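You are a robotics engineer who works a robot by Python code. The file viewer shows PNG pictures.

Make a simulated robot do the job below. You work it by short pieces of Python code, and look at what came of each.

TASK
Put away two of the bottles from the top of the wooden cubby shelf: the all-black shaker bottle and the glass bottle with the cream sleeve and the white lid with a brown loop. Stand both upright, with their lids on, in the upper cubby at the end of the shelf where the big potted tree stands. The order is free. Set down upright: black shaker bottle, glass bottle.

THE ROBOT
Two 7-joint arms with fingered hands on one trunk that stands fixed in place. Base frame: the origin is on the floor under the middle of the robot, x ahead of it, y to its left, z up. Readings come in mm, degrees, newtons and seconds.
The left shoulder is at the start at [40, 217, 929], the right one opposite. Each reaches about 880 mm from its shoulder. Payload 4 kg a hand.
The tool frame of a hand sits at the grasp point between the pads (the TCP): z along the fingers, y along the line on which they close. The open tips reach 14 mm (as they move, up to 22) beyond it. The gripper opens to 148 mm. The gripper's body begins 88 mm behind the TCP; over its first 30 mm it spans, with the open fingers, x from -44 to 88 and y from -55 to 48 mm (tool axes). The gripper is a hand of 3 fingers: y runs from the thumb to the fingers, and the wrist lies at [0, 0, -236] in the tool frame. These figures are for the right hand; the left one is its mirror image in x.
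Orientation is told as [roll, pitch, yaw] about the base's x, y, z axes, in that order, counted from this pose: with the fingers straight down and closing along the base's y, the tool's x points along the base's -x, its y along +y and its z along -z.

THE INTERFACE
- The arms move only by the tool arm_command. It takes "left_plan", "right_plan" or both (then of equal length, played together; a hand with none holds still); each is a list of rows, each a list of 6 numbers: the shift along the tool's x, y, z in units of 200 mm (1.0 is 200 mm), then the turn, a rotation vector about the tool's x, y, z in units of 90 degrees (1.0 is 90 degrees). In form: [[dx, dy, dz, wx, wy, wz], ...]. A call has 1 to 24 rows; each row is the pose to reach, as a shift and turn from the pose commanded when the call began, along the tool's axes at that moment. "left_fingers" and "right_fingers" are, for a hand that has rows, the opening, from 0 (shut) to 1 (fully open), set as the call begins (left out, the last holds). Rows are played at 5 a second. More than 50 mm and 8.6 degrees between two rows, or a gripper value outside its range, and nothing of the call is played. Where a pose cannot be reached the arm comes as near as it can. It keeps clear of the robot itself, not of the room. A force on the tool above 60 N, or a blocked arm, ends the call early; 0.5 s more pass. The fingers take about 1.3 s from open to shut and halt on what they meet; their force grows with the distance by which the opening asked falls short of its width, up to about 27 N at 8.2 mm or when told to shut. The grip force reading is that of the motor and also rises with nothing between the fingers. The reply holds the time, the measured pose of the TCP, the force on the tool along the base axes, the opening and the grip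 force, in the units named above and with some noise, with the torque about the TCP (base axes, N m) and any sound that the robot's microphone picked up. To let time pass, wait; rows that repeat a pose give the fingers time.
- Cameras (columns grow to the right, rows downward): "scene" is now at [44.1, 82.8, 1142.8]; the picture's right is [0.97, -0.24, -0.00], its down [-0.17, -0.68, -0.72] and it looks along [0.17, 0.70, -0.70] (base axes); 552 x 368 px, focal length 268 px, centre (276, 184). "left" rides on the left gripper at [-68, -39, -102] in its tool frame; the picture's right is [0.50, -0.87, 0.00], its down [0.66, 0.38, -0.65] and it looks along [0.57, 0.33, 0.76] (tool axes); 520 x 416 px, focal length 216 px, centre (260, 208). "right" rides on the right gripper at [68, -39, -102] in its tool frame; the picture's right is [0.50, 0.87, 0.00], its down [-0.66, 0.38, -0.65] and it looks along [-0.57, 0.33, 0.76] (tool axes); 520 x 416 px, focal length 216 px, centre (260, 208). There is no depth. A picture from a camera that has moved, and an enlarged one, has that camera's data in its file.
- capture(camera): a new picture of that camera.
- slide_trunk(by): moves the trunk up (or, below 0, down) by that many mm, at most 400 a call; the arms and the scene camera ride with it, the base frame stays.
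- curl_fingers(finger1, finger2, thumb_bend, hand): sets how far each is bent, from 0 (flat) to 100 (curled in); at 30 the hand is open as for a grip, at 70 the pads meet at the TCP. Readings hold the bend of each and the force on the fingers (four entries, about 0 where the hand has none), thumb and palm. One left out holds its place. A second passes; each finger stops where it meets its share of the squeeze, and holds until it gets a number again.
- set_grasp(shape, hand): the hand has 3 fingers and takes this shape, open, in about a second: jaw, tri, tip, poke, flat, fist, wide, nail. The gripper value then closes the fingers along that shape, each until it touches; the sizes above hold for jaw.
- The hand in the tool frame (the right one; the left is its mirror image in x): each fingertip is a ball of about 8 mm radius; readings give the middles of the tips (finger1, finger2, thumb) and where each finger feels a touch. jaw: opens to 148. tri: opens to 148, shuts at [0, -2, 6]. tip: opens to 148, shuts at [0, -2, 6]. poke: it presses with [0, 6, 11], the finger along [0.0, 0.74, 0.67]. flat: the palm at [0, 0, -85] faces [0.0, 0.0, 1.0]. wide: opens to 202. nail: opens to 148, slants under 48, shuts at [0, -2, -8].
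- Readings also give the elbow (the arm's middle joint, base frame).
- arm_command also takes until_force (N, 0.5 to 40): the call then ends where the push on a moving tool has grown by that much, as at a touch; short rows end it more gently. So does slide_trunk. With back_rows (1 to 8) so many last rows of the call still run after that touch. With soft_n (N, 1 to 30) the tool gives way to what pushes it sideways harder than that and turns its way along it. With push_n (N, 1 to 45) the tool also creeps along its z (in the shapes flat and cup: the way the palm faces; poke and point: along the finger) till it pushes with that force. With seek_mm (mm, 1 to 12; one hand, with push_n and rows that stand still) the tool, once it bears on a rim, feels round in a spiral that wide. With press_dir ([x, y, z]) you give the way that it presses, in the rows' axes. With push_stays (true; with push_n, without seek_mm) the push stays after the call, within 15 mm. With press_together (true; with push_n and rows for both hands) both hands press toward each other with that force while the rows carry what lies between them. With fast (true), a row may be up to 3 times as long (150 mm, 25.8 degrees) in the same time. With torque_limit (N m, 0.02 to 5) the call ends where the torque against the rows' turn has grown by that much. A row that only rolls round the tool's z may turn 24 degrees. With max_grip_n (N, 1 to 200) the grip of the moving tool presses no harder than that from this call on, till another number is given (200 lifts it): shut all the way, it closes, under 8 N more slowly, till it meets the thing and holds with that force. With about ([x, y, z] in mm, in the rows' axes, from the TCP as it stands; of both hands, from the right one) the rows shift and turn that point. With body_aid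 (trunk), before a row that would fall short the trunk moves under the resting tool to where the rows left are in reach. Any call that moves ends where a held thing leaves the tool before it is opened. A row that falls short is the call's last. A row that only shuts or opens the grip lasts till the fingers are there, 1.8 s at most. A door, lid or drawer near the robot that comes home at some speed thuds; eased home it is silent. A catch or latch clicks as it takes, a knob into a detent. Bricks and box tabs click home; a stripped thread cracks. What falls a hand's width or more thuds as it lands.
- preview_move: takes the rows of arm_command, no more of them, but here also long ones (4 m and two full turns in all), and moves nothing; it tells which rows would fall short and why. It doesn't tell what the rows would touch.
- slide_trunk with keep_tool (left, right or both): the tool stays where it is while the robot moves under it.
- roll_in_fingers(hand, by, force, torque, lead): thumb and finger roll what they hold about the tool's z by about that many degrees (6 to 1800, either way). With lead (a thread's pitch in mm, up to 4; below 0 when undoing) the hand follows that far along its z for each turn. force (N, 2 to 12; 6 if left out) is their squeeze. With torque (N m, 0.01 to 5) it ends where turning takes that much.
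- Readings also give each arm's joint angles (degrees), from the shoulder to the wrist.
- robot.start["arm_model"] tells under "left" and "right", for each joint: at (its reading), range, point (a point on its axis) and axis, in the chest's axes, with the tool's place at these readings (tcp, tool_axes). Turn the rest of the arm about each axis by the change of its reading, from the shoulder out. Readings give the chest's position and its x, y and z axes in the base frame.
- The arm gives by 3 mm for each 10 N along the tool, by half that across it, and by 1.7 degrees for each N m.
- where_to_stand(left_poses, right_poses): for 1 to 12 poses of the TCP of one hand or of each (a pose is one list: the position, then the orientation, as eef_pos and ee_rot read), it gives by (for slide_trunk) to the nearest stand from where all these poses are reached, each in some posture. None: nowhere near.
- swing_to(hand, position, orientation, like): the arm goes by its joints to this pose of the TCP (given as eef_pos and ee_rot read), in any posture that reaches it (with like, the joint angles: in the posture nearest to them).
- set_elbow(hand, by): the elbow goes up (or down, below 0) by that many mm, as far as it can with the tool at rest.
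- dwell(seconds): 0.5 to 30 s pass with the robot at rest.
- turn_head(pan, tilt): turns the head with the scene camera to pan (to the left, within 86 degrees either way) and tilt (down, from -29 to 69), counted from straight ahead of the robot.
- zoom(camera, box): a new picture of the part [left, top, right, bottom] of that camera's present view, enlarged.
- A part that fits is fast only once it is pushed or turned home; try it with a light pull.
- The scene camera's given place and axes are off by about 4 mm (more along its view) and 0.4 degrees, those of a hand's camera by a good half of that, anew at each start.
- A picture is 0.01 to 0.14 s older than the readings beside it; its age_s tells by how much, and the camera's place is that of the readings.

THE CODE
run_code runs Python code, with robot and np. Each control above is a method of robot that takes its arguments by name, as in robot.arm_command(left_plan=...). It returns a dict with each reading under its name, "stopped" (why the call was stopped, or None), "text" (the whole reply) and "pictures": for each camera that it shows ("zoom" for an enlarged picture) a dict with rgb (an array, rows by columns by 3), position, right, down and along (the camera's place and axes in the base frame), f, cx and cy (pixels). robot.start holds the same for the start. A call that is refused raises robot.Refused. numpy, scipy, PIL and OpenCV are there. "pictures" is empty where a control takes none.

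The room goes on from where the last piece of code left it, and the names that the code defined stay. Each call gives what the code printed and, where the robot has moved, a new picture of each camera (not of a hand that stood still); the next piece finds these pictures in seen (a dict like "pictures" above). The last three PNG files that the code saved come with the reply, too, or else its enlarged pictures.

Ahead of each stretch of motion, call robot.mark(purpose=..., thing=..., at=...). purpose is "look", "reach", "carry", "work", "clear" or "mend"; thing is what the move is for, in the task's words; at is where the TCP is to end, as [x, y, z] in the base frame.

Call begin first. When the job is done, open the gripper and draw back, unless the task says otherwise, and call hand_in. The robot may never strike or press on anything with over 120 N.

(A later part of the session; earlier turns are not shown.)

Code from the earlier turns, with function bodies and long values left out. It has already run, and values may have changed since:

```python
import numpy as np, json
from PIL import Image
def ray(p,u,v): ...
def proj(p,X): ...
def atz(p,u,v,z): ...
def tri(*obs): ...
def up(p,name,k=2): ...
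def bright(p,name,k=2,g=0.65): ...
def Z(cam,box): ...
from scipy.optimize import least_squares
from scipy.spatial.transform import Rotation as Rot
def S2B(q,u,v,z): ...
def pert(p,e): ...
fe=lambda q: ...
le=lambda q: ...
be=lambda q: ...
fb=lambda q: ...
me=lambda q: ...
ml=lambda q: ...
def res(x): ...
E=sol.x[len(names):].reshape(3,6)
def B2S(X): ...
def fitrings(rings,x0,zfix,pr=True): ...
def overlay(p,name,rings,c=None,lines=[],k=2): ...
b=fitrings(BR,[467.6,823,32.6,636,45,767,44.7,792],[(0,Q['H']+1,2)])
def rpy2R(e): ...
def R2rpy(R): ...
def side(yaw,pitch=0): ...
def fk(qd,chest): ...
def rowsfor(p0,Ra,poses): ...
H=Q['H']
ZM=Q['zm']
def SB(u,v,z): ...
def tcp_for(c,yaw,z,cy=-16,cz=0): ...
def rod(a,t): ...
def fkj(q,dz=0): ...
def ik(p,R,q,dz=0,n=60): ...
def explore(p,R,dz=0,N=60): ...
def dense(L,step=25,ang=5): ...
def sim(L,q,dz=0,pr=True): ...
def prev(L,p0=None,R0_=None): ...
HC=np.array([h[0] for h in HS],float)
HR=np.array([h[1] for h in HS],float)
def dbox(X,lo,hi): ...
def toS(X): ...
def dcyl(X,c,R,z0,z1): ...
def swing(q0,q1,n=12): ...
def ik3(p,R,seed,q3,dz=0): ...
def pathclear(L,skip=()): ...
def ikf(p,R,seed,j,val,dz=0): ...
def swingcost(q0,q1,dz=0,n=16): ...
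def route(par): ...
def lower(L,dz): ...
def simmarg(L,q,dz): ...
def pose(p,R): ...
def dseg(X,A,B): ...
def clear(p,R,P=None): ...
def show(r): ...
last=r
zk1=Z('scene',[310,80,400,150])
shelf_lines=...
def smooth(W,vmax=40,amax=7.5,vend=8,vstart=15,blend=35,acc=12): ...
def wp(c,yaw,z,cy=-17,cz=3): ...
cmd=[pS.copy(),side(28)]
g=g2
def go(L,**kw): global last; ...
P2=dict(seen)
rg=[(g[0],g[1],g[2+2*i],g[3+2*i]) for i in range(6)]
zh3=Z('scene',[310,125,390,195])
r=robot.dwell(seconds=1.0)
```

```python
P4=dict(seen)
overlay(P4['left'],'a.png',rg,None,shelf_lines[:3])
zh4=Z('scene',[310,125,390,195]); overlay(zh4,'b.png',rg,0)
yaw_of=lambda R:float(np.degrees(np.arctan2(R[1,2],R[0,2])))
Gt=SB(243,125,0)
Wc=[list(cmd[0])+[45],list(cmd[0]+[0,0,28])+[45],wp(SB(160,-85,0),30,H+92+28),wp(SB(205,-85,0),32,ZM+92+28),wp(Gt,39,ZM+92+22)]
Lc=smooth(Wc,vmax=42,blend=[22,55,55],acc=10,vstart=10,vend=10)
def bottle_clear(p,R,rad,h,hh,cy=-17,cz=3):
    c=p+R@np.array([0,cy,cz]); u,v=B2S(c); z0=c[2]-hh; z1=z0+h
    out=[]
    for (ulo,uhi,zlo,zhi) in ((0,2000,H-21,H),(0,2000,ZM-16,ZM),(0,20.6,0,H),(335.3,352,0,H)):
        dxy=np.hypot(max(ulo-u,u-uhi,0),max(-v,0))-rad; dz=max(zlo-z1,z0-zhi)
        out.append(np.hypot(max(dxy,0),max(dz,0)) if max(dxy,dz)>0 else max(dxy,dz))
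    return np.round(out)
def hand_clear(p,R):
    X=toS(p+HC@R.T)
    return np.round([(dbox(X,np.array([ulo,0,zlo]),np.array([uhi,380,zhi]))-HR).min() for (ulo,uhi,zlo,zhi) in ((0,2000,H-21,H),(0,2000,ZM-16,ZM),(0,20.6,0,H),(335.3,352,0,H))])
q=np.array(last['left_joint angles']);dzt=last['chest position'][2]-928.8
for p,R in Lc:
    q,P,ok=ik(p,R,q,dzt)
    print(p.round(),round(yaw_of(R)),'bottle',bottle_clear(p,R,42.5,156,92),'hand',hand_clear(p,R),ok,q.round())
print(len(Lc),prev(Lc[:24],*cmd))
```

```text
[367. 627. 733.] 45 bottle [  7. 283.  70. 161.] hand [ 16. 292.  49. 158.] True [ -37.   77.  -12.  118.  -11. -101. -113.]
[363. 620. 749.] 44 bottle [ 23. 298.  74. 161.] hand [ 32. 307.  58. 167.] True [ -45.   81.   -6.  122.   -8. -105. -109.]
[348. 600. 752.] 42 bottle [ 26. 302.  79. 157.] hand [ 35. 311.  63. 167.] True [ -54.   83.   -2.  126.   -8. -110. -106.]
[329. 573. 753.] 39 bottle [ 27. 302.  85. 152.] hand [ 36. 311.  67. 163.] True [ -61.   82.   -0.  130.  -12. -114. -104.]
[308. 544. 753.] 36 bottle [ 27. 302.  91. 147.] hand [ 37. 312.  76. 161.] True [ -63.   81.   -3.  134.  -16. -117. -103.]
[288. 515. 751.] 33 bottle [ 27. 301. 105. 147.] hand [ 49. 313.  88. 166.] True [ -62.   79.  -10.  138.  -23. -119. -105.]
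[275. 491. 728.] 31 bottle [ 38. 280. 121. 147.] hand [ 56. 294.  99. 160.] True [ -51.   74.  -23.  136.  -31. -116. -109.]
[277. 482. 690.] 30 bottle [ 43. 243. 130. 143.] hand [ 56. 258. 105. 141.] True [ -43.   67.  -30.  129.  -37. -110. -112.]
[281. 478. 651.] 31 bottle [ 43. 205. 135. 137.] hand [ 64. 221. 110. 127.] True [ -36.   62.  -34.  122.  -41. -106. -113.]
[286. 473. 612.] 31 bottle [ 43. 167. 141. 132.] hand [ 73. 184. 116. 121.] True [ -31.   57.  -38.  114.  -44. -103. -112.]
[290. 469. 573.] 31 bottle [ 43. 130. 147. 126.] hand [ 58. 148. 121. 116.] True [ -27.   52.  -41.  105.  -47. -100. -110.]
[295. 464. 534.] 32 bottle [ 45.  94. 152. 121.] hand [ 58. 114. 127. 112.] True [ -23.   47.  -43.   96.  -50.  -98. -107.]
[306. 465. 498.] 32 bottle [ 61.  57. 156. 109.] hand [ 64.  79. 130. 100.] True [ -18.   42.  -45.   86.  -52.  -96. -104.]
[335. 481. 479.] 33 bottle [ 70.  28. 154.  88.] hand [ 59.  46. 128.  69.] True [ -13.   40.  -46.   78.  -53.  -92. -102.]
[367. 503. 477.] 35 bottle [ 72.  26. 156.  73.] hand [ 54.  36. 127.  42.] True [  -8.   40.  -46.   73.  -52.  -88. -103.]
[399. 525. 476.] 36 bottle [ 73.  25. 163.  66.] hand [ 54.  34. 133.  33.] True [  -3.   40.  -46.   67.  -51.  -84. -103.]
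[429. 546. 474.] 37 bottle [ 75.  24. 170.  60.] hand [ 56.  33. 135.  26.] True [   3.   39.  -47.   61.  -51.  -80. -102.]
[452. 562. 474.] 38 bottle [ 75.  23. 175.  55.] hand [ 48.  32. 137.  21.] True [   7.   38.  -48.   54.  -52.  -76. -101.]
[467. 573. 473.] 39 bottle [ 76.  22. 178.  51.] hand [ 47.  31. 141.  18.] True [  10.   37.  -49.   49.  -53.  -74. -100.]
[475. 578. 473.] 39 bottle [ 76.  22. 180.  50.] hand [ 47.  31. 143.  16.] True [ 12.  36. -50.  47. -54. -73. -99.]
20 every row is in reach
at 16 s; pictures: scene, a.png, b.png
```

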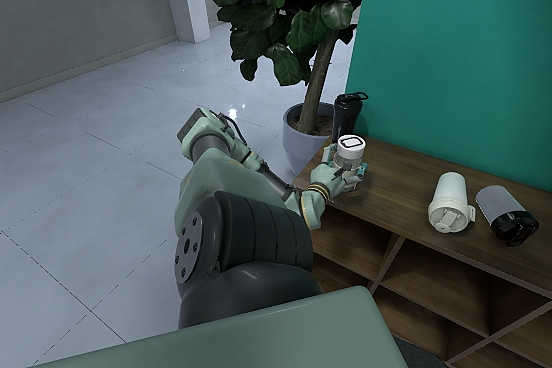

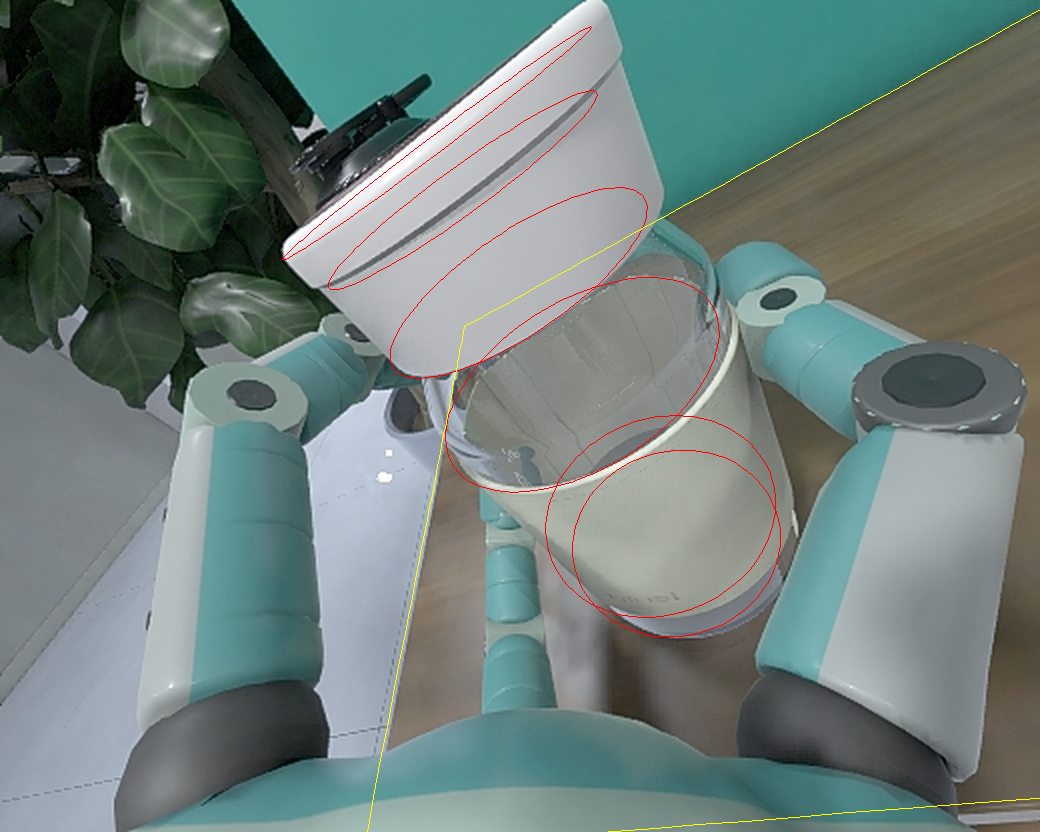

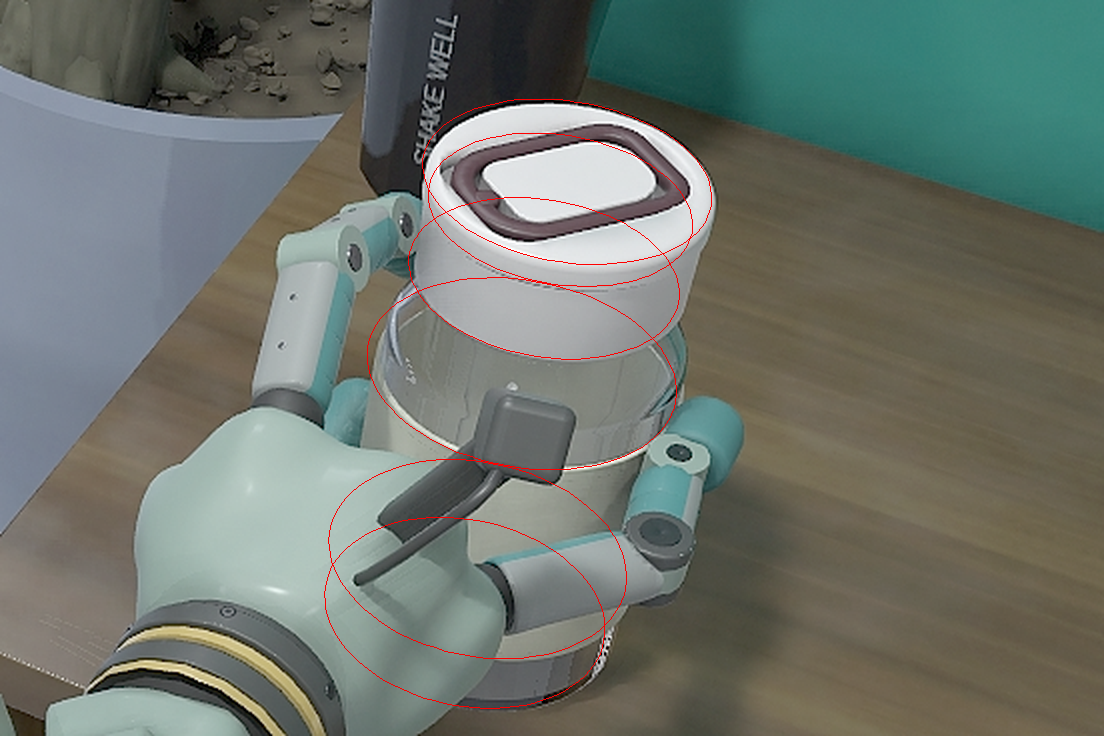

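```python
Lc=smooth(Wc,vmax=37,blend=[22,55,55],acc=9,vstart=9,vend=9); print(len(Lc))
tx=prev(Lc,*cmd); print(tx); assert 'every row' in tx and len(Lc)<=24
robot.mark(purpose='carry',thing='glass bottle',at=[float(x) for x in Lc[-1][0]-[0,0,22]])
r=go(Lc)
```

```text
21
every row is in reach
time_s: 20.3
left_eef_pos: [472.8, 577.3, 473.5]
left_ee_rot: [171.2, -89.9, -132.3]
left_force: [-0.5, 1.2, -3.7]
left_torque: [0.05, 0.01, 0.0]
left_width: 77.1
left_grip_force: 19.9
left_shape: jaw
left_bend: [60.0, 52.0, 43.0]
left_finger forces: [21.1, 12.1, 0.0, 0.0, 31.1, 0.0]
left_fingertips: [[-21.3, 19.2, 4.9], [35.8, 21.3, 5.1], [0.5, -66.5, 3.9]]
left_touch: [[-22.7, 15.4, 1.9], [34.7, 17.4, 3.8], [-0.7, -61.6, -2.0]]
left_joint angles: [11.3, 36.0, -48.3, 46.6, -55.3, -72.5, -99.3]
left_elbow: [120.2, 413.7, 698.7]

stopped None chest [4.9, 1.1, 999.0] err [-1.7 -0.7  0.6] [ 0.1 -0.1 -0.1]
at 20 s; pictures: scene, left
```

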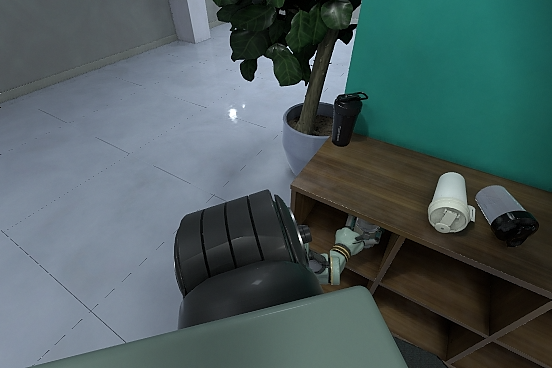

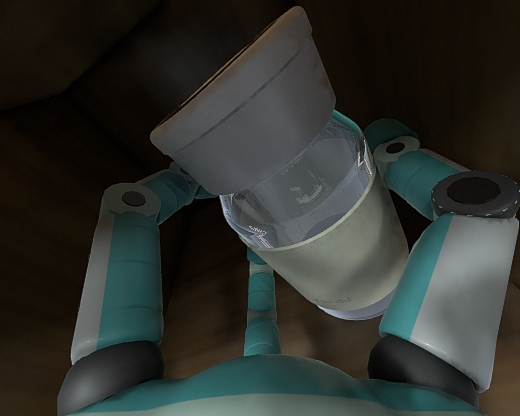

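```python
P5=dict(seen)
zq=Z('left',[130,0,430,330])
def bright2(p,name,k=2,gm=0.5):
    a=(255*(p['rgb']/255.)**gm).astype(np.uint8)
    im=Image.fromarray(a); im=im.resize((im.width*k,im.height*k),Image.LANCZOS); im.save(name)
bright2(P5['left'],'a.png'); bright2(P2['left'],'b.png')
zq2=Z('scene',[290,185,410,295]); bright2(zq2,'c.png')
```

```text
at 20 s; pictures: a.png, b.png, c.png
```

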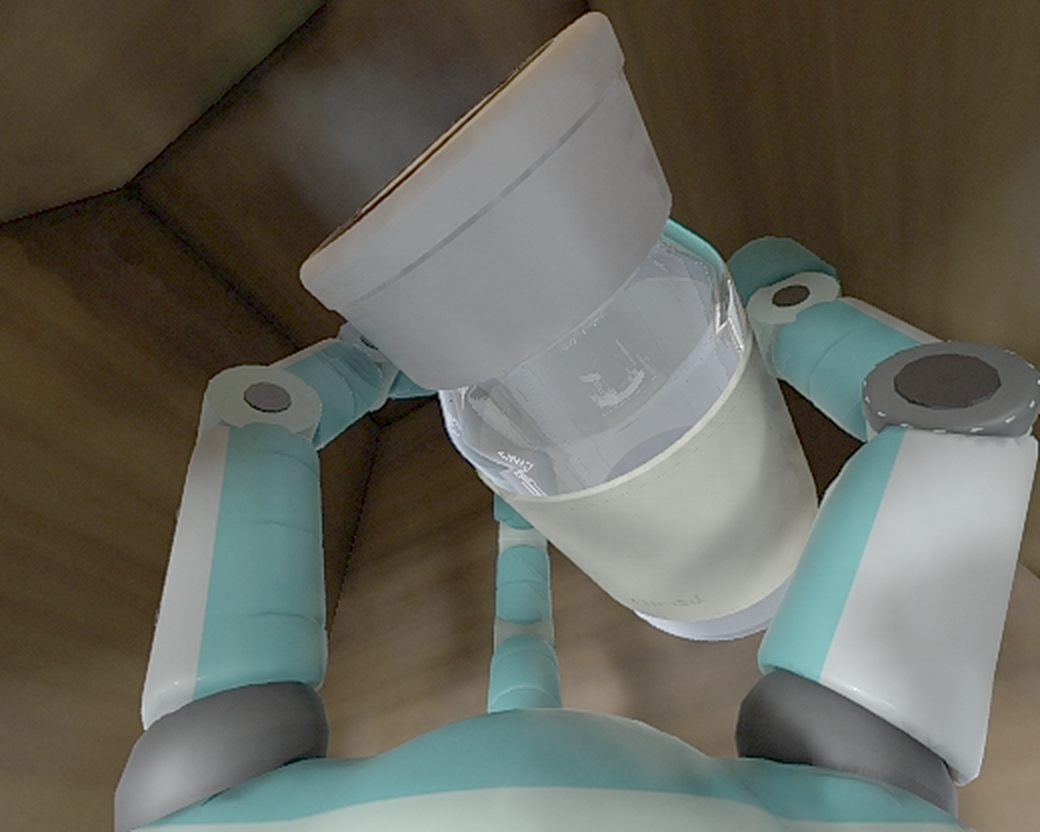

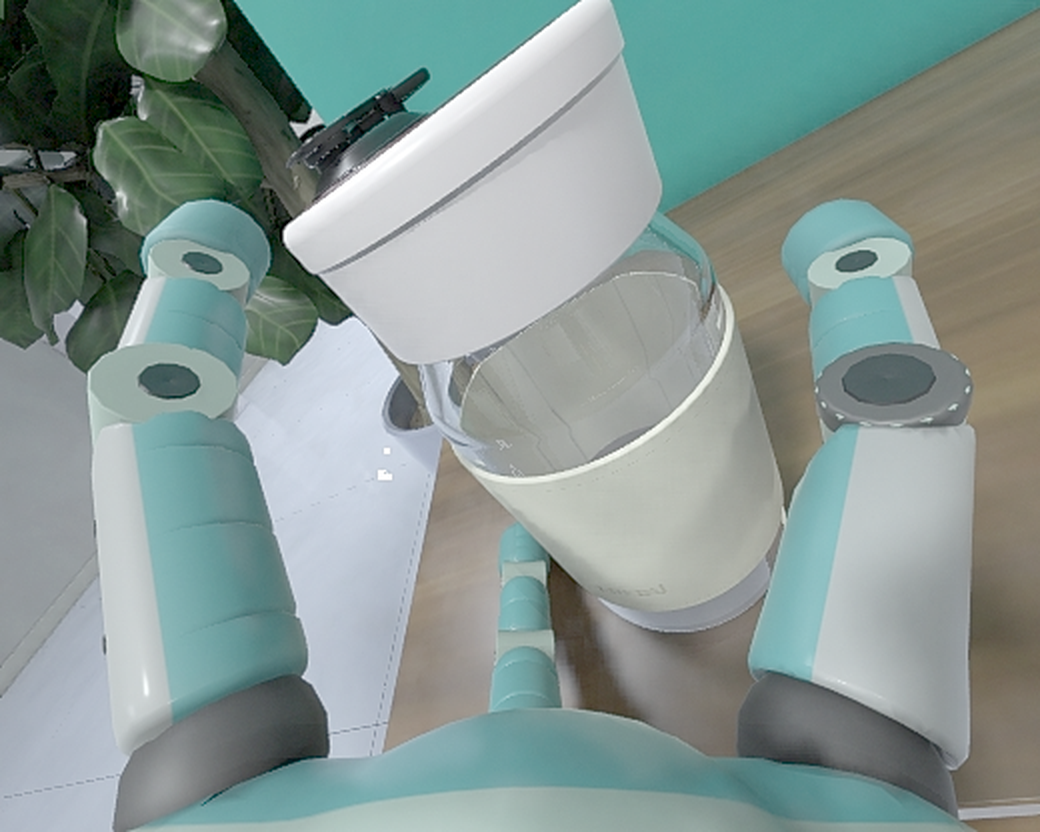

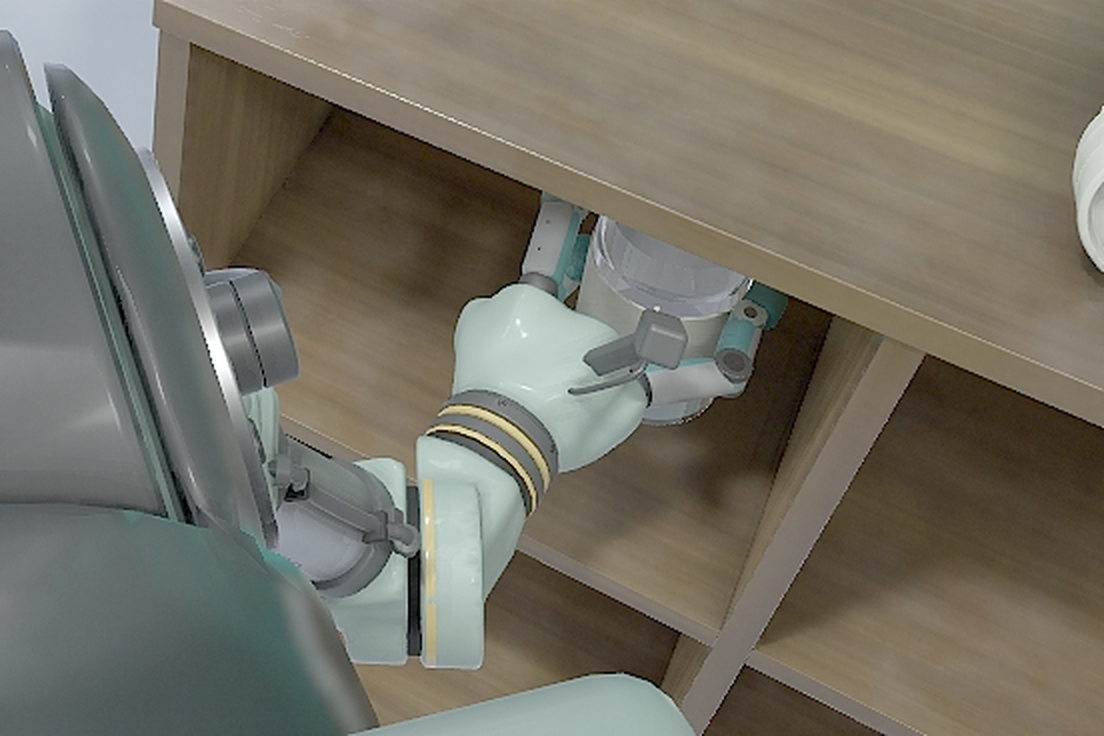

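```python
def ringres(p,P,c,ax,R):
    out=[]
    def f(u,v):
        o,d=ray(p,u,v); X=o+d*((c-o)@ax)/(d@ax); return np.linalg.norm(X-c)-R
    e1=np.cross(ax,[1,0,0]);e1/=np.linalg.norm(e1);e2=np.cross(ax,e1)
    a=np.linspace(0,2*np.pi,721)[:-1]; X=c+R*(np.outer(np.cos(a),e1)+np.outer(np.sin(a),e2))
    vis=((X-c)@(p['position']-c))>-0.25*R*np.linalg.norm(p['position']-c)
    C=proj(p,X); T=np.roll(C,-1,0)-np.roll(C,1,0); T/=np.linalg.norm(T,axis=1)[:,None]
    for u,v in P:
        w=np.array([u/2,v/2]); d=np.linalg.norm(C-w,axis=1)+1e3*~vis; j=d.argmin()
        out.append(T[j,0]*(w-C[j])[1]-T[j,1]*(w-C[j])[0])
    return out
A2=[[(320,274),(400,238),(480,185),(560,118),(620,55)],[(400,360),(440,362),(520,330),(600,275),(650,220)],[(470,472),(520,483),(590,470),(660,432),(710,385),(735,335)],[(610,600),(660,611),(720,597),(760,565)],[(615,614),(680,632),(740,616)]]
A5=[[(340,310),(400,275),(480,215),(560,145),(622,70)],[(420,387),(460,388),(540,355),(610,298),(662,235)],[(500,495),(550,502),(620,485),(690,440),(735,385),(752,340)],[(640,613),(690,623),(745,610),(785,580)],[(645,622),(705,641),(755,634)]]
r0=np.array([[35,146],[35,124],[42,92],[42,23],[40,2.]])
def tiltfit(pA,AA,cA_,pB,AB,cB0,r0):
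    def rr(x):
        rp=x[:2*len(r0)].reshape(-1,2); cA=np.r_[x[-7:-5],cA_[2]]; cB=x[-5:-2]; ax=np.r_[x[-2:],1];ax/=np.linalg.norm(ax); out=[]
        for (R,h),PA,PB in zip(rp,AA,AB):
            out+=ringres(pA,PA,cA+[0,0,h],np.array([0,0,1.]),R)+ringres(pB,PB,cB+ax*h,ax,R)
        return np.r_[out,(rp-r0).ravel()/2,(cA[:2]-cA_[:2])/2]
    so=least_squares(rr,np.r_[r0.ravel(),cA_[:2],cB0,0,0],x_scale=np.r_[np.ones(2*len(r0)+5),.01,.01])
    print(so.x.round(3),'rms',np.sqrt(np.mean(so.fun**2)).round(2),'tilt deg xy',np.degrees(so.x[-2:]).round(1)); return so.x
xx=tiltfit(P2['left'],A2,np.r_[g[:2],633],P5['left'],A5,np.r_[Gt[:2],380],r0)
print(B2S(xx[-5:-3]), 'tilt in tool y,z',np.degrees(np.r_[xx[-2:],0]@cmd[1]).round(1))
```

```text
[ 35.721 147.713  35.413 124.796  41.784  92.931  41.417  21.283  40.63    1.595 381.084 614.696 488.486 554.005 381.986  -0.048   0.053] rms 0.57 tilt deg xy [-2.8  3.1]
[252.61991681 116.68576095] tilt in tool y,z [ 0.   4.1 -0.2]
at 20 s; pictures: none, as the robot has not moved
```

```python
p0_,R0c=cmd[0].copy(),cmd[1].copy()
roll=lambda R,a:R@Rot.from_euler('z',a,degrees=True).as_matrix()
Ld=[(p0_-[0,0,d],roll(R0c,a)) for d,a in ((5,1.6),(10,3.2),(15,4.1),(18,4.1),(20,4.1),(22,4.1),(24,4.1),(26,4.1),(28,4.1),(30,4.1),(32,4.1))]
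robot.mark(purpose='carry',thing='glass bottle',at=[float(x) for x in p0_-[0,0,23]])
r=go(Ld,until_force=3.0)
```

```text
time_s: 22.4
left_eef_pos: [475.2, 578.4, 450.9]
left_ee_rot: [86.1, -86.1, -47.2]
left_force: [-0.4, 1.3, -0.5]
left_torque: [0.08, 0.06, 0.02]
left_width: 77.1
left_grip_force: 19.9
left_shape: jaw
left_bend: [60.0, 52.0, 43.0]
left_finger forces: [20.9, 12.5, 0.1, 0.1, 31.1, 0.1]
left_fingertips: [[-21.3, 19.2, 4.9], [35.8, 21.3, 5.1], [0.5, -66.5, 3.9]]
left_touch: [[-23.0, 14.6, 1.8], [35.5, 17.0, 3.8], [0.4, -62.7, -1.8]]
left_joint angles: [15.5, 30.9, -51.5, 32.6, -59.6, -71.2, -94.6]
left_elbow: [142.2, 384.1, 690.8]

stopped stopped in row 8 (left hand): the force on the tool changed by as much as was asked; the commanded pose now lies on the row's line, as far along as the tool got chest [4.7, 1.0, 999.0] err [ 0.7  0.4 10. ] [-0.3  0.1 -0.1]
at 22 s; pictures: scene, left
```

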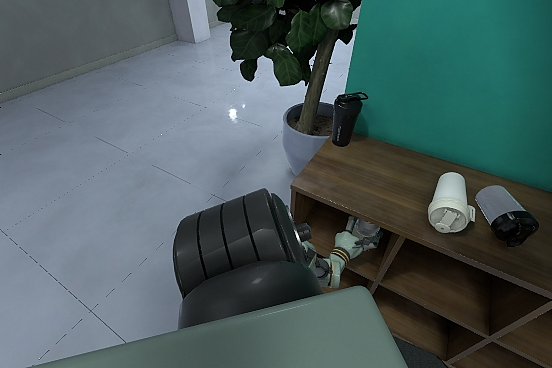

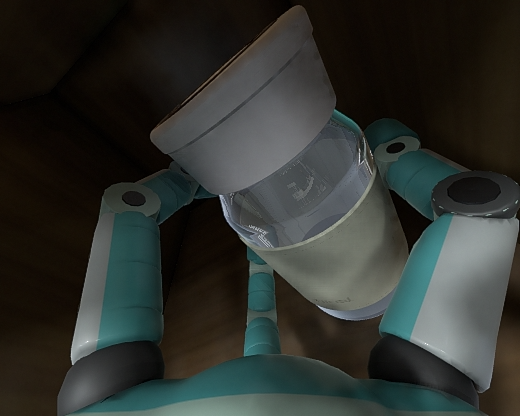

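```python
cmd[0]=np.r_[p0_[:2],450.6];cmd[1]=roll(R0c,4.1)
pr=cmd[0].copy()
Lo=[(pr+R0c[:,1]*d,roll(R0c,a)) for d,a in ((0.5,4.1),(2.5,2.8),(4,1.2),(4,0))]
robot.mark(purpose='clear',thing='glass bottle',at=[float(x) for x in Lo[-1][0]])
r=go(Lo,left_fingers=1)
```

```text
time_s: 24.9
left_eef_pos: [471.5, 581.2, 450.2]
left_ee_rot: [32.7, -89.7, 6.2]
left_force: [-0.3, -0.9, -0.3]
left_torque: [0.01, 0.02, 0.01]
left_width: 148.0
left_grip_force: 0.0
left_shape: jaw
left_bend: [30.0, 30.0, 30.0]
left_finger forces: [0.0, 0.1, 0.0, 0.0, 0.0, 0.0]
left_fingertips: [[-71.4, 40.9, 6.3], [71.5, 41.2, 5.7], [-0.7, -82.0, 5.8]]
left_joint angles: [15.1, 31.1, -51.2, 32.7, -60.0, -71.2, -90.5]
left_elbow: [143.3, 385.3, 690.5]

stopped None chest [4.7, 0.7, 999.0] err [-0.5  0.1 -0.4] [-0.   0.3 -0.1]
at 25 s; pictures: scene, left
```

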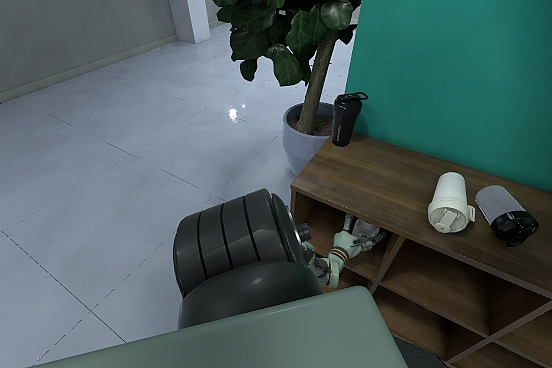

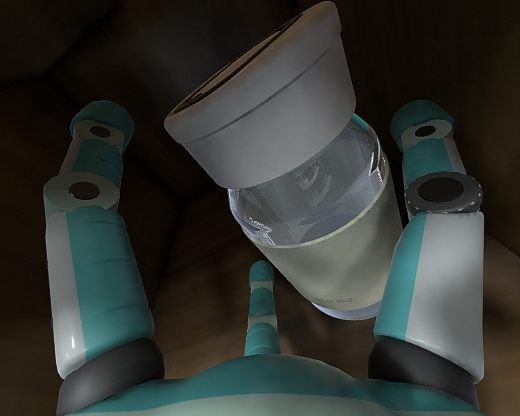

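```python
P6=dict(seen)
zk2=Z('scene',[303,86,399,150]); rb=[(b[0],b[1],b[2+2*i],b[3+2*i]) for i in range(3)]
overlay(zk2,'a.png',rb,0,shelf_lines[:3])
X,e=tri((pert(zk1,E[0]),690/2,185/2),(P2['left'],428/2,73/2)); print('loop end',X,e,B2S(X),X[2]-H)
X,e=tri((pert(zk1,E[0]),362/2,183/2),(P2['left'],287/2,165/2)); print('cap tab',X,e,B2S(X),X[2]-H)
bright2(P6['left'],'b.png')
```

```text
loop end [528.3 812.3 807.5] [0.3, 0.3] [ 98.62695403 327.84363047] 173.47003236392231
cap tab [424.  828.  812.5] [0.8, 0.8] [ 13.62705367 265.393675  ] 178.47003236392231
at 25 s; pictures: a.png, b.png
```

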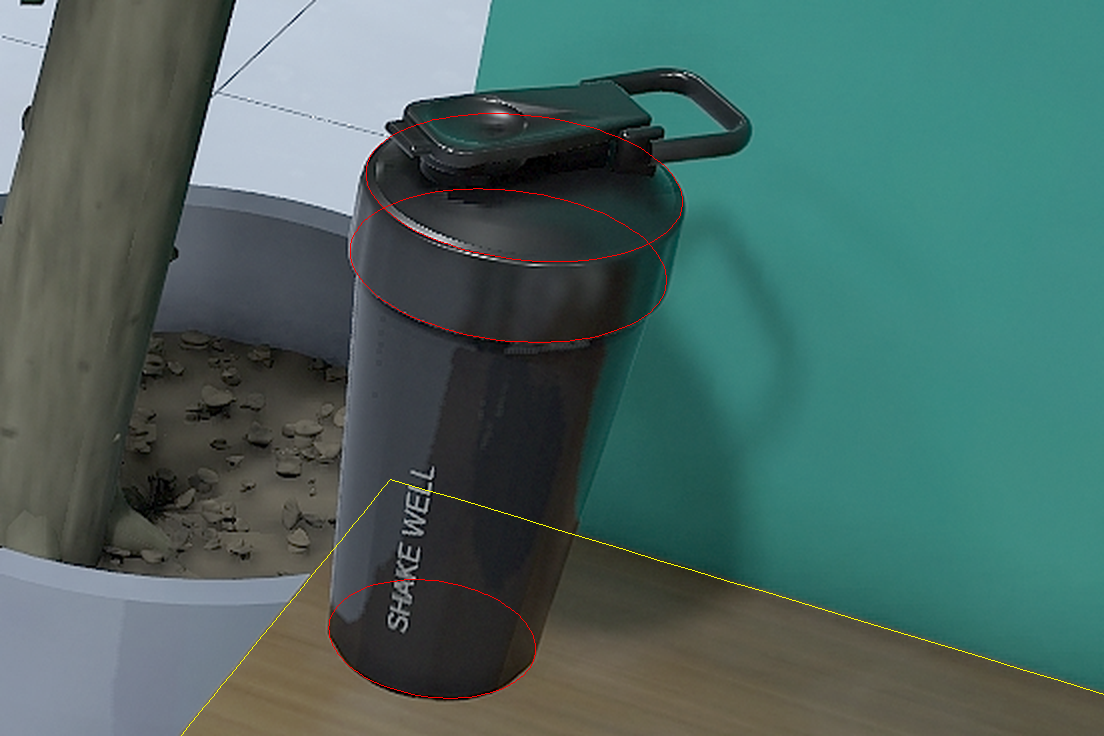

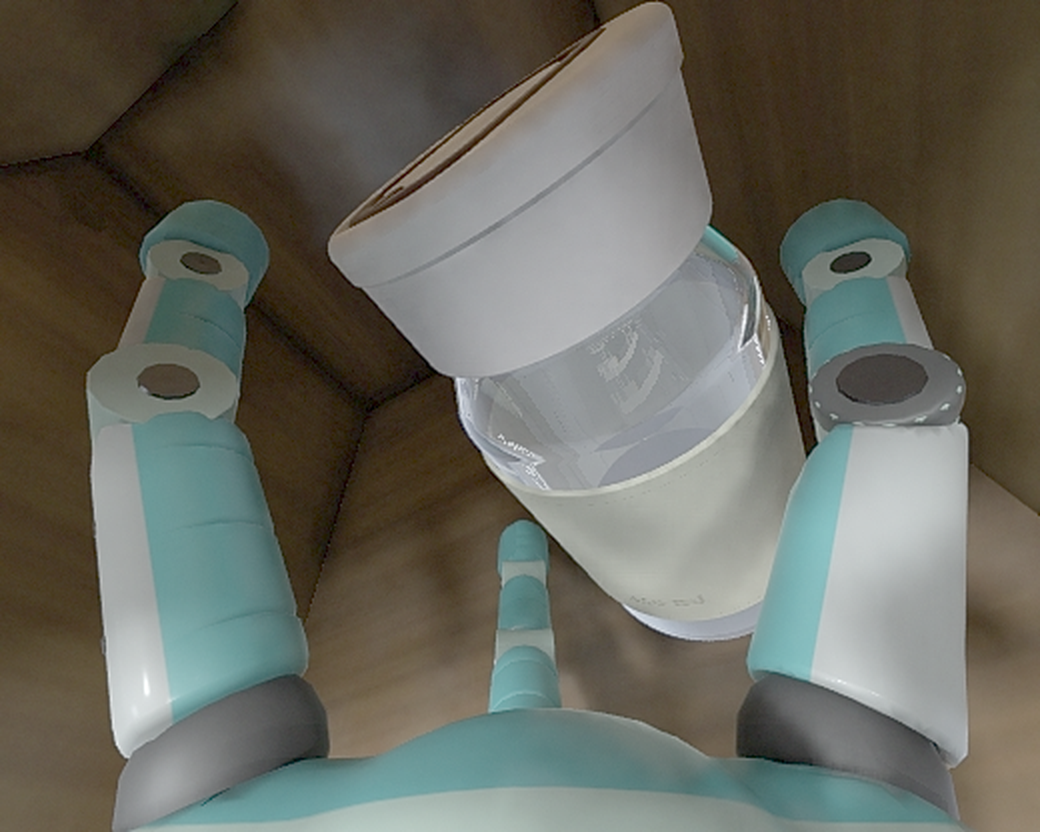

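```python
A6=[[(365,287),(430,262),(520,210),(610,140),(680,62)],[(445,373),(500,372),(580,340),(660,283),(705,230)],[(520,488),(570,495),(640,480),(710,437),(755,385),(776,335)],[(635,608),(690,621),(750,610)],[(630,620),(690,639),(745,636)]]
xg=tiltfit(P2['left'],A2,np.r_[g[:2],633],P6['left'],A6,np.r_[Gt[:2],359],r0); gfin=xg[-5:-3]; print('glass now',B2S(gfin),xg[-3])
def sideR(yaw,rl=0): return roll(side(yaw),rl)
def smooth2(W,vmax=40,amax=7.5,vend=8,vstart=15,blend=35,acc=12):
    W=np.array(W,float); k=np.array([1,1,1,vmax/amax,vmax/amax]); X=W*k; pts=[X[0]]
    bl=np.broadcast_to(blend,(max(len(X)-2,0),))
    for i in range(1,len(X)-1):
        a,c,d=X[i-1],X[i],X[i+1]; la,lb=np.linalg.norm(c-a),np.linalg.norm(d-c)
        A=c+(a-c)*min(bl[i-1]/la,.5 if i>1 else 1);B=c+(d-c)*min(bl[i-1]/lb,.5 if i<len(X)-2 else 1)
        pts+=[(1-t)**2*A+2*t*(1-t)*c+t*t*B for t in np.linspace(0,1,12)]
    pts=np.array(pts+[X[-1]]); S=np.r_[0,np.cumsum(np.linalg.norm(np.diff(pts,axis=0),axis=1))]; Lt=S[-1]
    for n in range(1,200):
        st=np.array([min(vmax,vstart+acc*i,vend+acc*(n-1-i)) for i in range(n)],float)
        if st.sum()>=Lt: break
    ss=np.cumsum(st)*Lt/st.sum()
    Y=np.stack([np.interp(ss,S,pts[:,j]) for j in range(5)],1)/k
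    return [(y[:3],sideR(y[3],y[4])) for y in Y]
hb=633+98
pb,Rb=tcp_for(b,42,hb,-18,2)
p1=cmd[0]; zt_=cmd[1][:,2]; yt_=cmd[1][:,1]
Wb=[list(p1)+[39,0], list(p1-zt_*60-yt_*4+[0,0,4])+[39,0], list(SB(190,-68,468))+[34,0], list(SB(62,-68,hb+22))+[33,-2], list(pb-Rb[:,2]*150+[0,0,6])+[42,-5], list(pb)+[42,-5]]
Lb=smooth2(Wb,vmax=45,blend=[20,60,65,50],acc=10,vstart=12,vend=8)
q=np.array(last['left_joint angles'])
for p,R in Lb:
    q,P,ok=ik(p,R,q,70); X=p+HC@R.T
    print(p.round(),round(yaw_of(R)),'hand',hand_clear(p,R),'glass',(dcyl(X,gfin,42,ZM,ZM+156)-HR).min().round(),'black',round(clear(p,R)['black']),ok,q.round(),P[3].round())
Bt=SB(108,115,0)
back=[(pb+[0,0,25],sideR(42,-5)),(np.array(wp(SB(75,-90,0),32,hb+28)[:3]),sideR(32,-5)),(np.array(wp(SB(108,-90,0),36,ZM+98+25)[:3]),sideR(36,-5)),(np.array(wp(Bt,45,ZM+98)[:3]),sideR(45,-5))]
print(len(Lb),prev(Lb[:24],*cmd)); print(prev(Lb[1::2]+[Lb[-1]]+back,*cmd))
```

```text
[ 36.193 147.797  35.85  125.023  41.822  92.962  41.311  20.441  41.301   2.778 381.287 614.771 485.431 559.511 357.087   0.004  -0.002] rms 0.77 tilt deg xy [ 0.3 -0.1]
glass now [246.57069082 118.43308959] 357.08719120379453
[464. 573. 451.] 39 hand [ 69.   9. 138.  21.] glass 5.0 black 193 True [ 13.  32. -50.  37. -59. -73. -92.] [133. 391. 686.]
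[448. 559. 453.] 39 hand [ 70.  11. 139.  22.] glass 10.0 black 206 True [  9.  33. -48.  45. -56. -76. -96.] [111. 400. 686.]
[425. 539. 455.] 39 hand [ 75.  13. 142.  24.] glass 28.0 black 226 True [   4.   35.  -46.   54.  -54.  -80. -100.] [ 84. 407. 685.]
[392. 517. 459.] 37 hand [ 71.  17. 134.  32.] glass 58.0 black 252 True [  -3.   36.  -45.   62.  -54.  -84. -101.] [ 51. 416. 688.]
[357. 495. 463.] 36 hand [ 68.  23. 128.  47.] glass 96.0 black 281 True [  -9.   37.  -44.   70.  -54.  -88. -101.] [ 19. 421. 692.]
[322. 480. 480.] 34 hand [ 63.  54. 122.  81.] glass 130.0 black 302 True [ -15.   39.  -43.   79.  -53.  -92. -103.] [-12. 434. 706.]
[299. 483. 516.] 34 hand [ 49.  90. 110. 104.] glass 143.0 black 303 True [ -21.   44.  -41.   90.  -51.  -95. -105.] [-36. 459. 732.]
[286. 495. 555.] 34 hand [ 43. 125.  94. 118.] glass 150.0 black 296 True [ -27.   50.  -38.   99.  -48.  -97. -106.] [-50. 486. 764.]
[274. 507. 595.] 34 hand [ 51. 162.  81. 133.] glass 166.0 black 293 True [ -34.   56.  -34.  108.  -45. -100. -106.] [-59. 510. 800.]
[261. 520. 634.] 33 hand [ 63. 199.  68. 148.] glass 191.0 black 291 True [ -42.   61.  -29.  115.  -42. -104. -105.] [-63. 531. 839.]
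[248. 532. 673.] 33 hand [ 44. 238.  56. 169.] glass 218.0 black 290 True [ -53.   67.  -22.  122.  -37. -109. -101.] [-59. 551. 883.]
[237. 546. 713.] 33 hand [ 42. 275.  46. 196.] glass 245.0 black 288 True [ -65.   78.  -17.  128.  -26. -124.  -87.] [-19. 574. 936.]
[239. 575. 743.] 34 hand [ 36. 302.  37. 218.] glass 263.0 black 267 True [ -65.   96.  -29.  129.    7. -154.  -50.] [ 75. 583. 983.]
[259. 611. 748.] 36 hand [ 30. 305.  30. 225.] glass 258.0 black 231 True [ -62.  102.  -33.  125.   14. -151.  -42.] [ 110.  578. 1004.]
[282. 646. 745.] 37 hand [ 26. 301.  26. 230.] glass 248.0 black 193 True [ -64.  107.  -30.  120.   15. -143.  -41.] [ 136.  572. 1012.]
[306. 680. 742.] 39 hand [ 22. 297.  22. 236.] glass 241.0 black 155 True [ -66.  110.  -27.  113.   14. -132.  -42.] [ 155.  566. 1017.]
[330. 715. 739.] 41 hand [ 20. 294.  20. 242.] glass 239.0 black 118 True [ -66.  110.  -24.  106.   10. -120.  -47.] [ 159.  565. 1018.]
[357. 747. 736.] 42 hand [ 19. 292.  19. 244.] glass 238.0 black 80 True [ -66.  108.  -18.   97.    3. -106.  -56.] [ 151.  568. 1013.]
[389. 777. 735.] 42 hand [ 16. 290.  16. 242.] glass 239.0 black 42 False [-66.  97.  -0.  88. -15. -84. -76.] [ 96. 581. 987.]
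[416. 801. 733.] 42 hand [ 14. 288.  14. 239.] glass 236.0 black 14 False [-66.  88.  17.  81. -30. -66. -92.] [119. 577. 997.]
[436. 819. 732.] 42 hand [ 13. 287.  13. 238.] glass 235.0 black 0 False [-66.  91.  18.  76. -32. -61. -91.] [ 127.  575. 1001.]
[449. 831. 731.] 42 hand [ 12. 286.  12. 236.] glass 236.0 black -4 False [-66.  93.  18.  72. -32. -59. -90.] [ 134.  573. 1004.]
[454. 836. 731.] 42 hand [ 12. 286.  12. 236.] glass 237.0 black -4 False [-66.  93.  18.  71. -33. -58. -90.] [ 137.  572. 1006.]
23 every row is in reach
every row is in reach
at 25 s; pictures: scene
```

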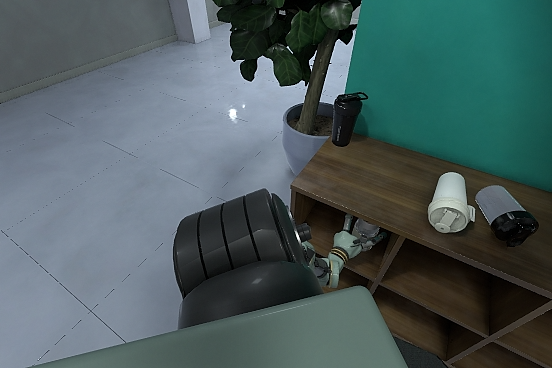

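```python
def dblack(X,c=b,z0=633):
    h=X[:,2]-z0; R=np.where(h<125,32.7+np.clip(h,0,133)*(42.5-32.7)/133,45.5)
    dr=np.linalg.norm(X[:,:2]-np.array(c[:2]),axis=1)-R; dz=np.maximum(-h,h-185)
    return np.where(dz>0,np.hypot(np.maximum(dr,0),dz),dr)
Wb=[list(p1)+[39,0], list(p1-zt_*60-yt_*4+[0,0,4])+[39,0], list(SB(190,-68,468))+[37,0], list(SB(100,-68,hb+20))+[40,-2], list(pb-Rb[:,2]*0-side(46)[:,2]*140+[0,0,5])+[46,-5], None]
pb,Rb=tcp_for(b,46,hb,-18,2); Wb[4][:3]=list(pb-Rb[:,2]*140+[0,0,5]); Wb[5]=list(pb)+[46,-5]
Lb=smooth2(Wb,vmax=45,blend=[20,60,65,50],acc=9,vstart=12,vend=7)
q=np.array(last['left_joint angles'])
for p,R in Lb:
    q,P,ok=ik(p,R,q,70); X=p+HC@R.T
    print(p.round(),round(yaw_of(R)),'hand',hand_clear(p,R),'glass',(dcyl(X,gfin,42,ZM,ZM+156)-HR).min().round(),'black',(dblack(X)-HR).min().round(),ok,q.round(),P[3].round())
back=[(pb+[0,0,25],sideR(46,-5)),(np.array(wp(SB(105,-90,0),38,hb+28)[:3]),sideR(38,-5)),(np.array(wp(SB(108,-90,0),40,ZM+98+25)[:3]),sideR(40,-5)),(np.array(wp(Bt,45,ZM+98)[:3]),sideR(45,-5))]
print(len(Lb),prev(Lb[:24],*cmd)); print(prev(Lb[1::2]+[Lb[-1]]+back,*cmd))
```

```text
[464. 573. 451.] 39 hand [ 69.   9. 138.  21.] glass 5.0 black 204.0 True [ 13.  32. -50.  37. -59. -73. -92.] [133. 391. 686.]
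[449. 560. 453.] 39 hand [ 70.  11. 139.  22.] glass 10.0 black 217.0 True [  9.  33. -48.  45. -56. -76. -96.] [112. 399. 686.]
[427. 541. 455.] 39 hand [ 75.  13. 142.  24.] glass 26.0 black 236.0 True [  4.  34. -46.  53. -54. -79. -99.] [ 86. 406. 685.]
[396. 520. 458.] 38 hand [ 72.  16. 135.  31.] glass 53.0 black 261.0 True [  -2.   35.  -45.   61.  -53.  -84. -102.] [ 55. 413. 686.]
[360. 497. 463.] 38 hand [ 68.  22. 129.  44.] glass 89.0 black 291.0 True [  -8.   36.  -44.   69.  -53.  -89. -103.] [ 23. 416. 689.]
[325. 479. 479.] 37 hand [ 64.  53. 124.  74.] glass 124.0 black 316.0 True [ -14.   38.  -42.   78.  -52.  -93. -104.] [-10. 425. 699.]
[303. 478. 516.] 38 hand [ 51.  91. 116.  96.] glass 138.0 black 320.0 True [ -21.   42.  -40.   90.  -49.  -97. -108.] [-35. 447. 722.]
[294. 487. 557.] 38 hand [ 46. 128. 104. 106.] glass 144.0 black 314.0 True [ -26.   47.  -36.  101.  -46.  -99. -111.] [-49. 471. 748.]
[285. 496. 598.] 38 hand [ 56. 166.  95. 116.] glass 160.0 black 309.0 True [ -31.   51.  -32.  110.  -42. -102. -113.] [-60. 493. 777.]
[275. 506. 639.] 39 hand [ 60. 205.  85. 127.] glass 185.0 black 305.0 True [ -37.   56.  -27.  119.  -38. -105. -114.] [-67. 513. 809.]
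[266. 515. 680.] 39 hand [ 47. 245.  75. 145.] glass 208.0 black 300.0 True [ -45.   61.  -21.  127.  -34. -109. -113.] [-70. 532. 845.]
[260. 529. 720.] 40 hand [ 44. 283.  63. 171.] glass 233.0 black 290.0 True [ -56.   66.  -12.  133.  -29. -113. -110.] [-67. 550. 886.]
[268. 562. 745.] 41 hand [ 34. 303.  45. 190.] glass 242.0 black 262.0 True [ -66.   62.    8.  134.  -31.  -98. -118.] [-99. 542. 901.]
[286. 600. 746.] 42 hand [ 28. 302.  32. 200.] glass 236.0 black 223.0 True [ -65.   60.   16.  128.  -31.  -87. -122.] [-104.  538.  896.]
[306. 637. 743.] 43 hand [ 24. 299.  24. 210.] glass 231.0 black 184.0 True [ -64.   63.   19.  122.  -28.  -83. -120.] [-86. 547. 900.]
[325. 675. 740.] 44 hand [ 21. 296.  21. 219.] glass 232.0 black 147.0 True [ -61.   66.   19.  114.  -27.  -79. -117.] [-65. 556. 904.]
[346. 713. 738.] 45 hand [ 18. 293.  18. 229.] glass 232.0 black 112.0 True [ -57.   70.   17.  106.  -26.  -75. -115.] [-40. 564. 908.]
[371. 748. 735.] 46 hand [ 15. 290.  15. 234.] glass 234.0 black 76.0 True [ -49.   74.   10.   97.  -25.  -71. -111.] [-10. 571. 912.]
[399. 778. 734.] 46 hand [ 14. 289.  14. 235.] glass 229.0 black 43.0 True [ -34.   77.   -3.   88.  -27.  -65. -109.] [ 20. 573. 908.]
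[421. 802. 733.] 46 hand [ 13. 287.  13. 235.] glass 228.0 black 21.0 True [ -20.   75.  -12.   79.  -31.  -57. -112.] [ 37. 569. 891.]
[438. 819. 732.] 46 hand [ 12. 287.  12. 235.] glass 229.0 black 10.0 True [ -10.   73.  -16.   72.  -36.  -50. -114.] [ 51. 564. 876.]
[449. 830. 731.] 46 hand [ 11. 286.  11. 235.] glass 228.0 black 7.0 True [  -4.   71.  -19.   68.  -39.  -45. -115.] [ 62. 560. 866.]
[454. 835. 731.] 46 hand [ 11. 286.  11. 235.] glass 227.0 black 7.0 True [  -2.   70.  -20.   65.  -41.  -44. -115.] [ 68. 558. 862.]
23 every row is in reach
every row is in reach
at 25 s; pictures: scene
```

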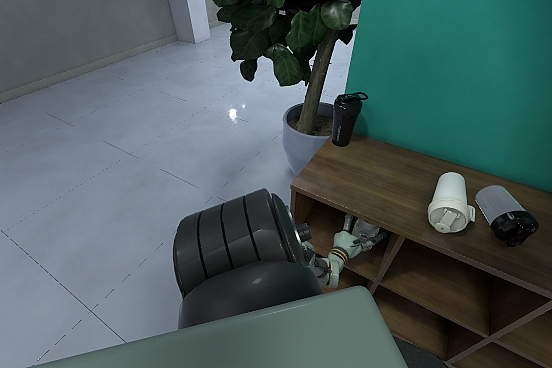

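```python
Wb[3]=list(SB(100,-70,hb+28))+[40,-2]
Lb=smooth2(Wb,vmax=45,blend=[20,60,65,50],acc=9,vstart=10,vend=7); print(len(Lb))
tx=prev(Lb,*cmd); print(tx); assert 'every row' in tx and len(Lb)<=24
robot.mark(purpose='reach',thing='black shaker bottle',at=[float(x) for x in pb])
r=go(Lb)
```

```text
23
every row is in reach
time_s: 31.2
left_eef_pos: [453.5, 835.7, 730.5]
left_ee_rot: [-89.8, -85.0, 135.8]
left_force: [-0.8, -0.1, 0.0]
left_torque: [-0.02, -0.01, 0.0]
left_width: 148.0
left_grip_force: 0.1
left_shape: jaw
left_bend: [30.0, 30.0, 30.0]
left_finger forces: [0.0, 0.1, 0.0, 0.0, 0.0, 0.1]
left_fingertips: [[-71.4, 40.9, 6.3], [71.5, 41.2, 5.7], [-0.7, -82.0, 5.8]]
left_joint angles: [-4.5, 66.4, -9.5, 65.5, -44.8, -38.9, -121.9]
left_elbow: [57.6, 550.7, 846.0]

stopped None chest [3.0, 3.5, 997.9] err [-0.   0.7 -0.5] [-0.  0. -0.]
at 31 s; pictures: scene, left
```

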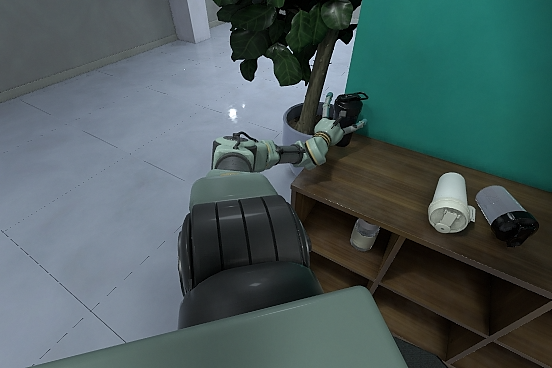

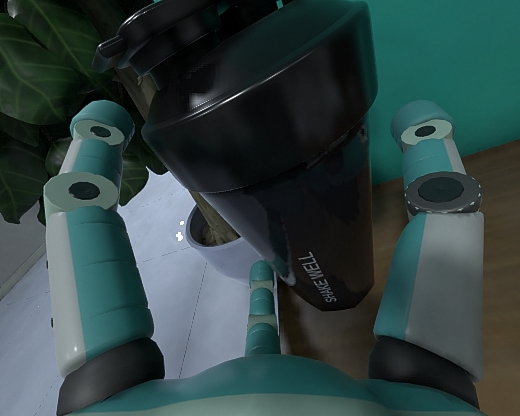

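```python
P7=dict(seen)
overlay(P7['left'],'a.png',rb,None,shelf_lines[:3]); bright2(P7['left'],'b.png')
zk3=Z('scene',[300,80,390,160]); overlay(zk3,'c.png',rb,0)
```

```text
at 31 s; pictures: a.png, b.png, c.png
```

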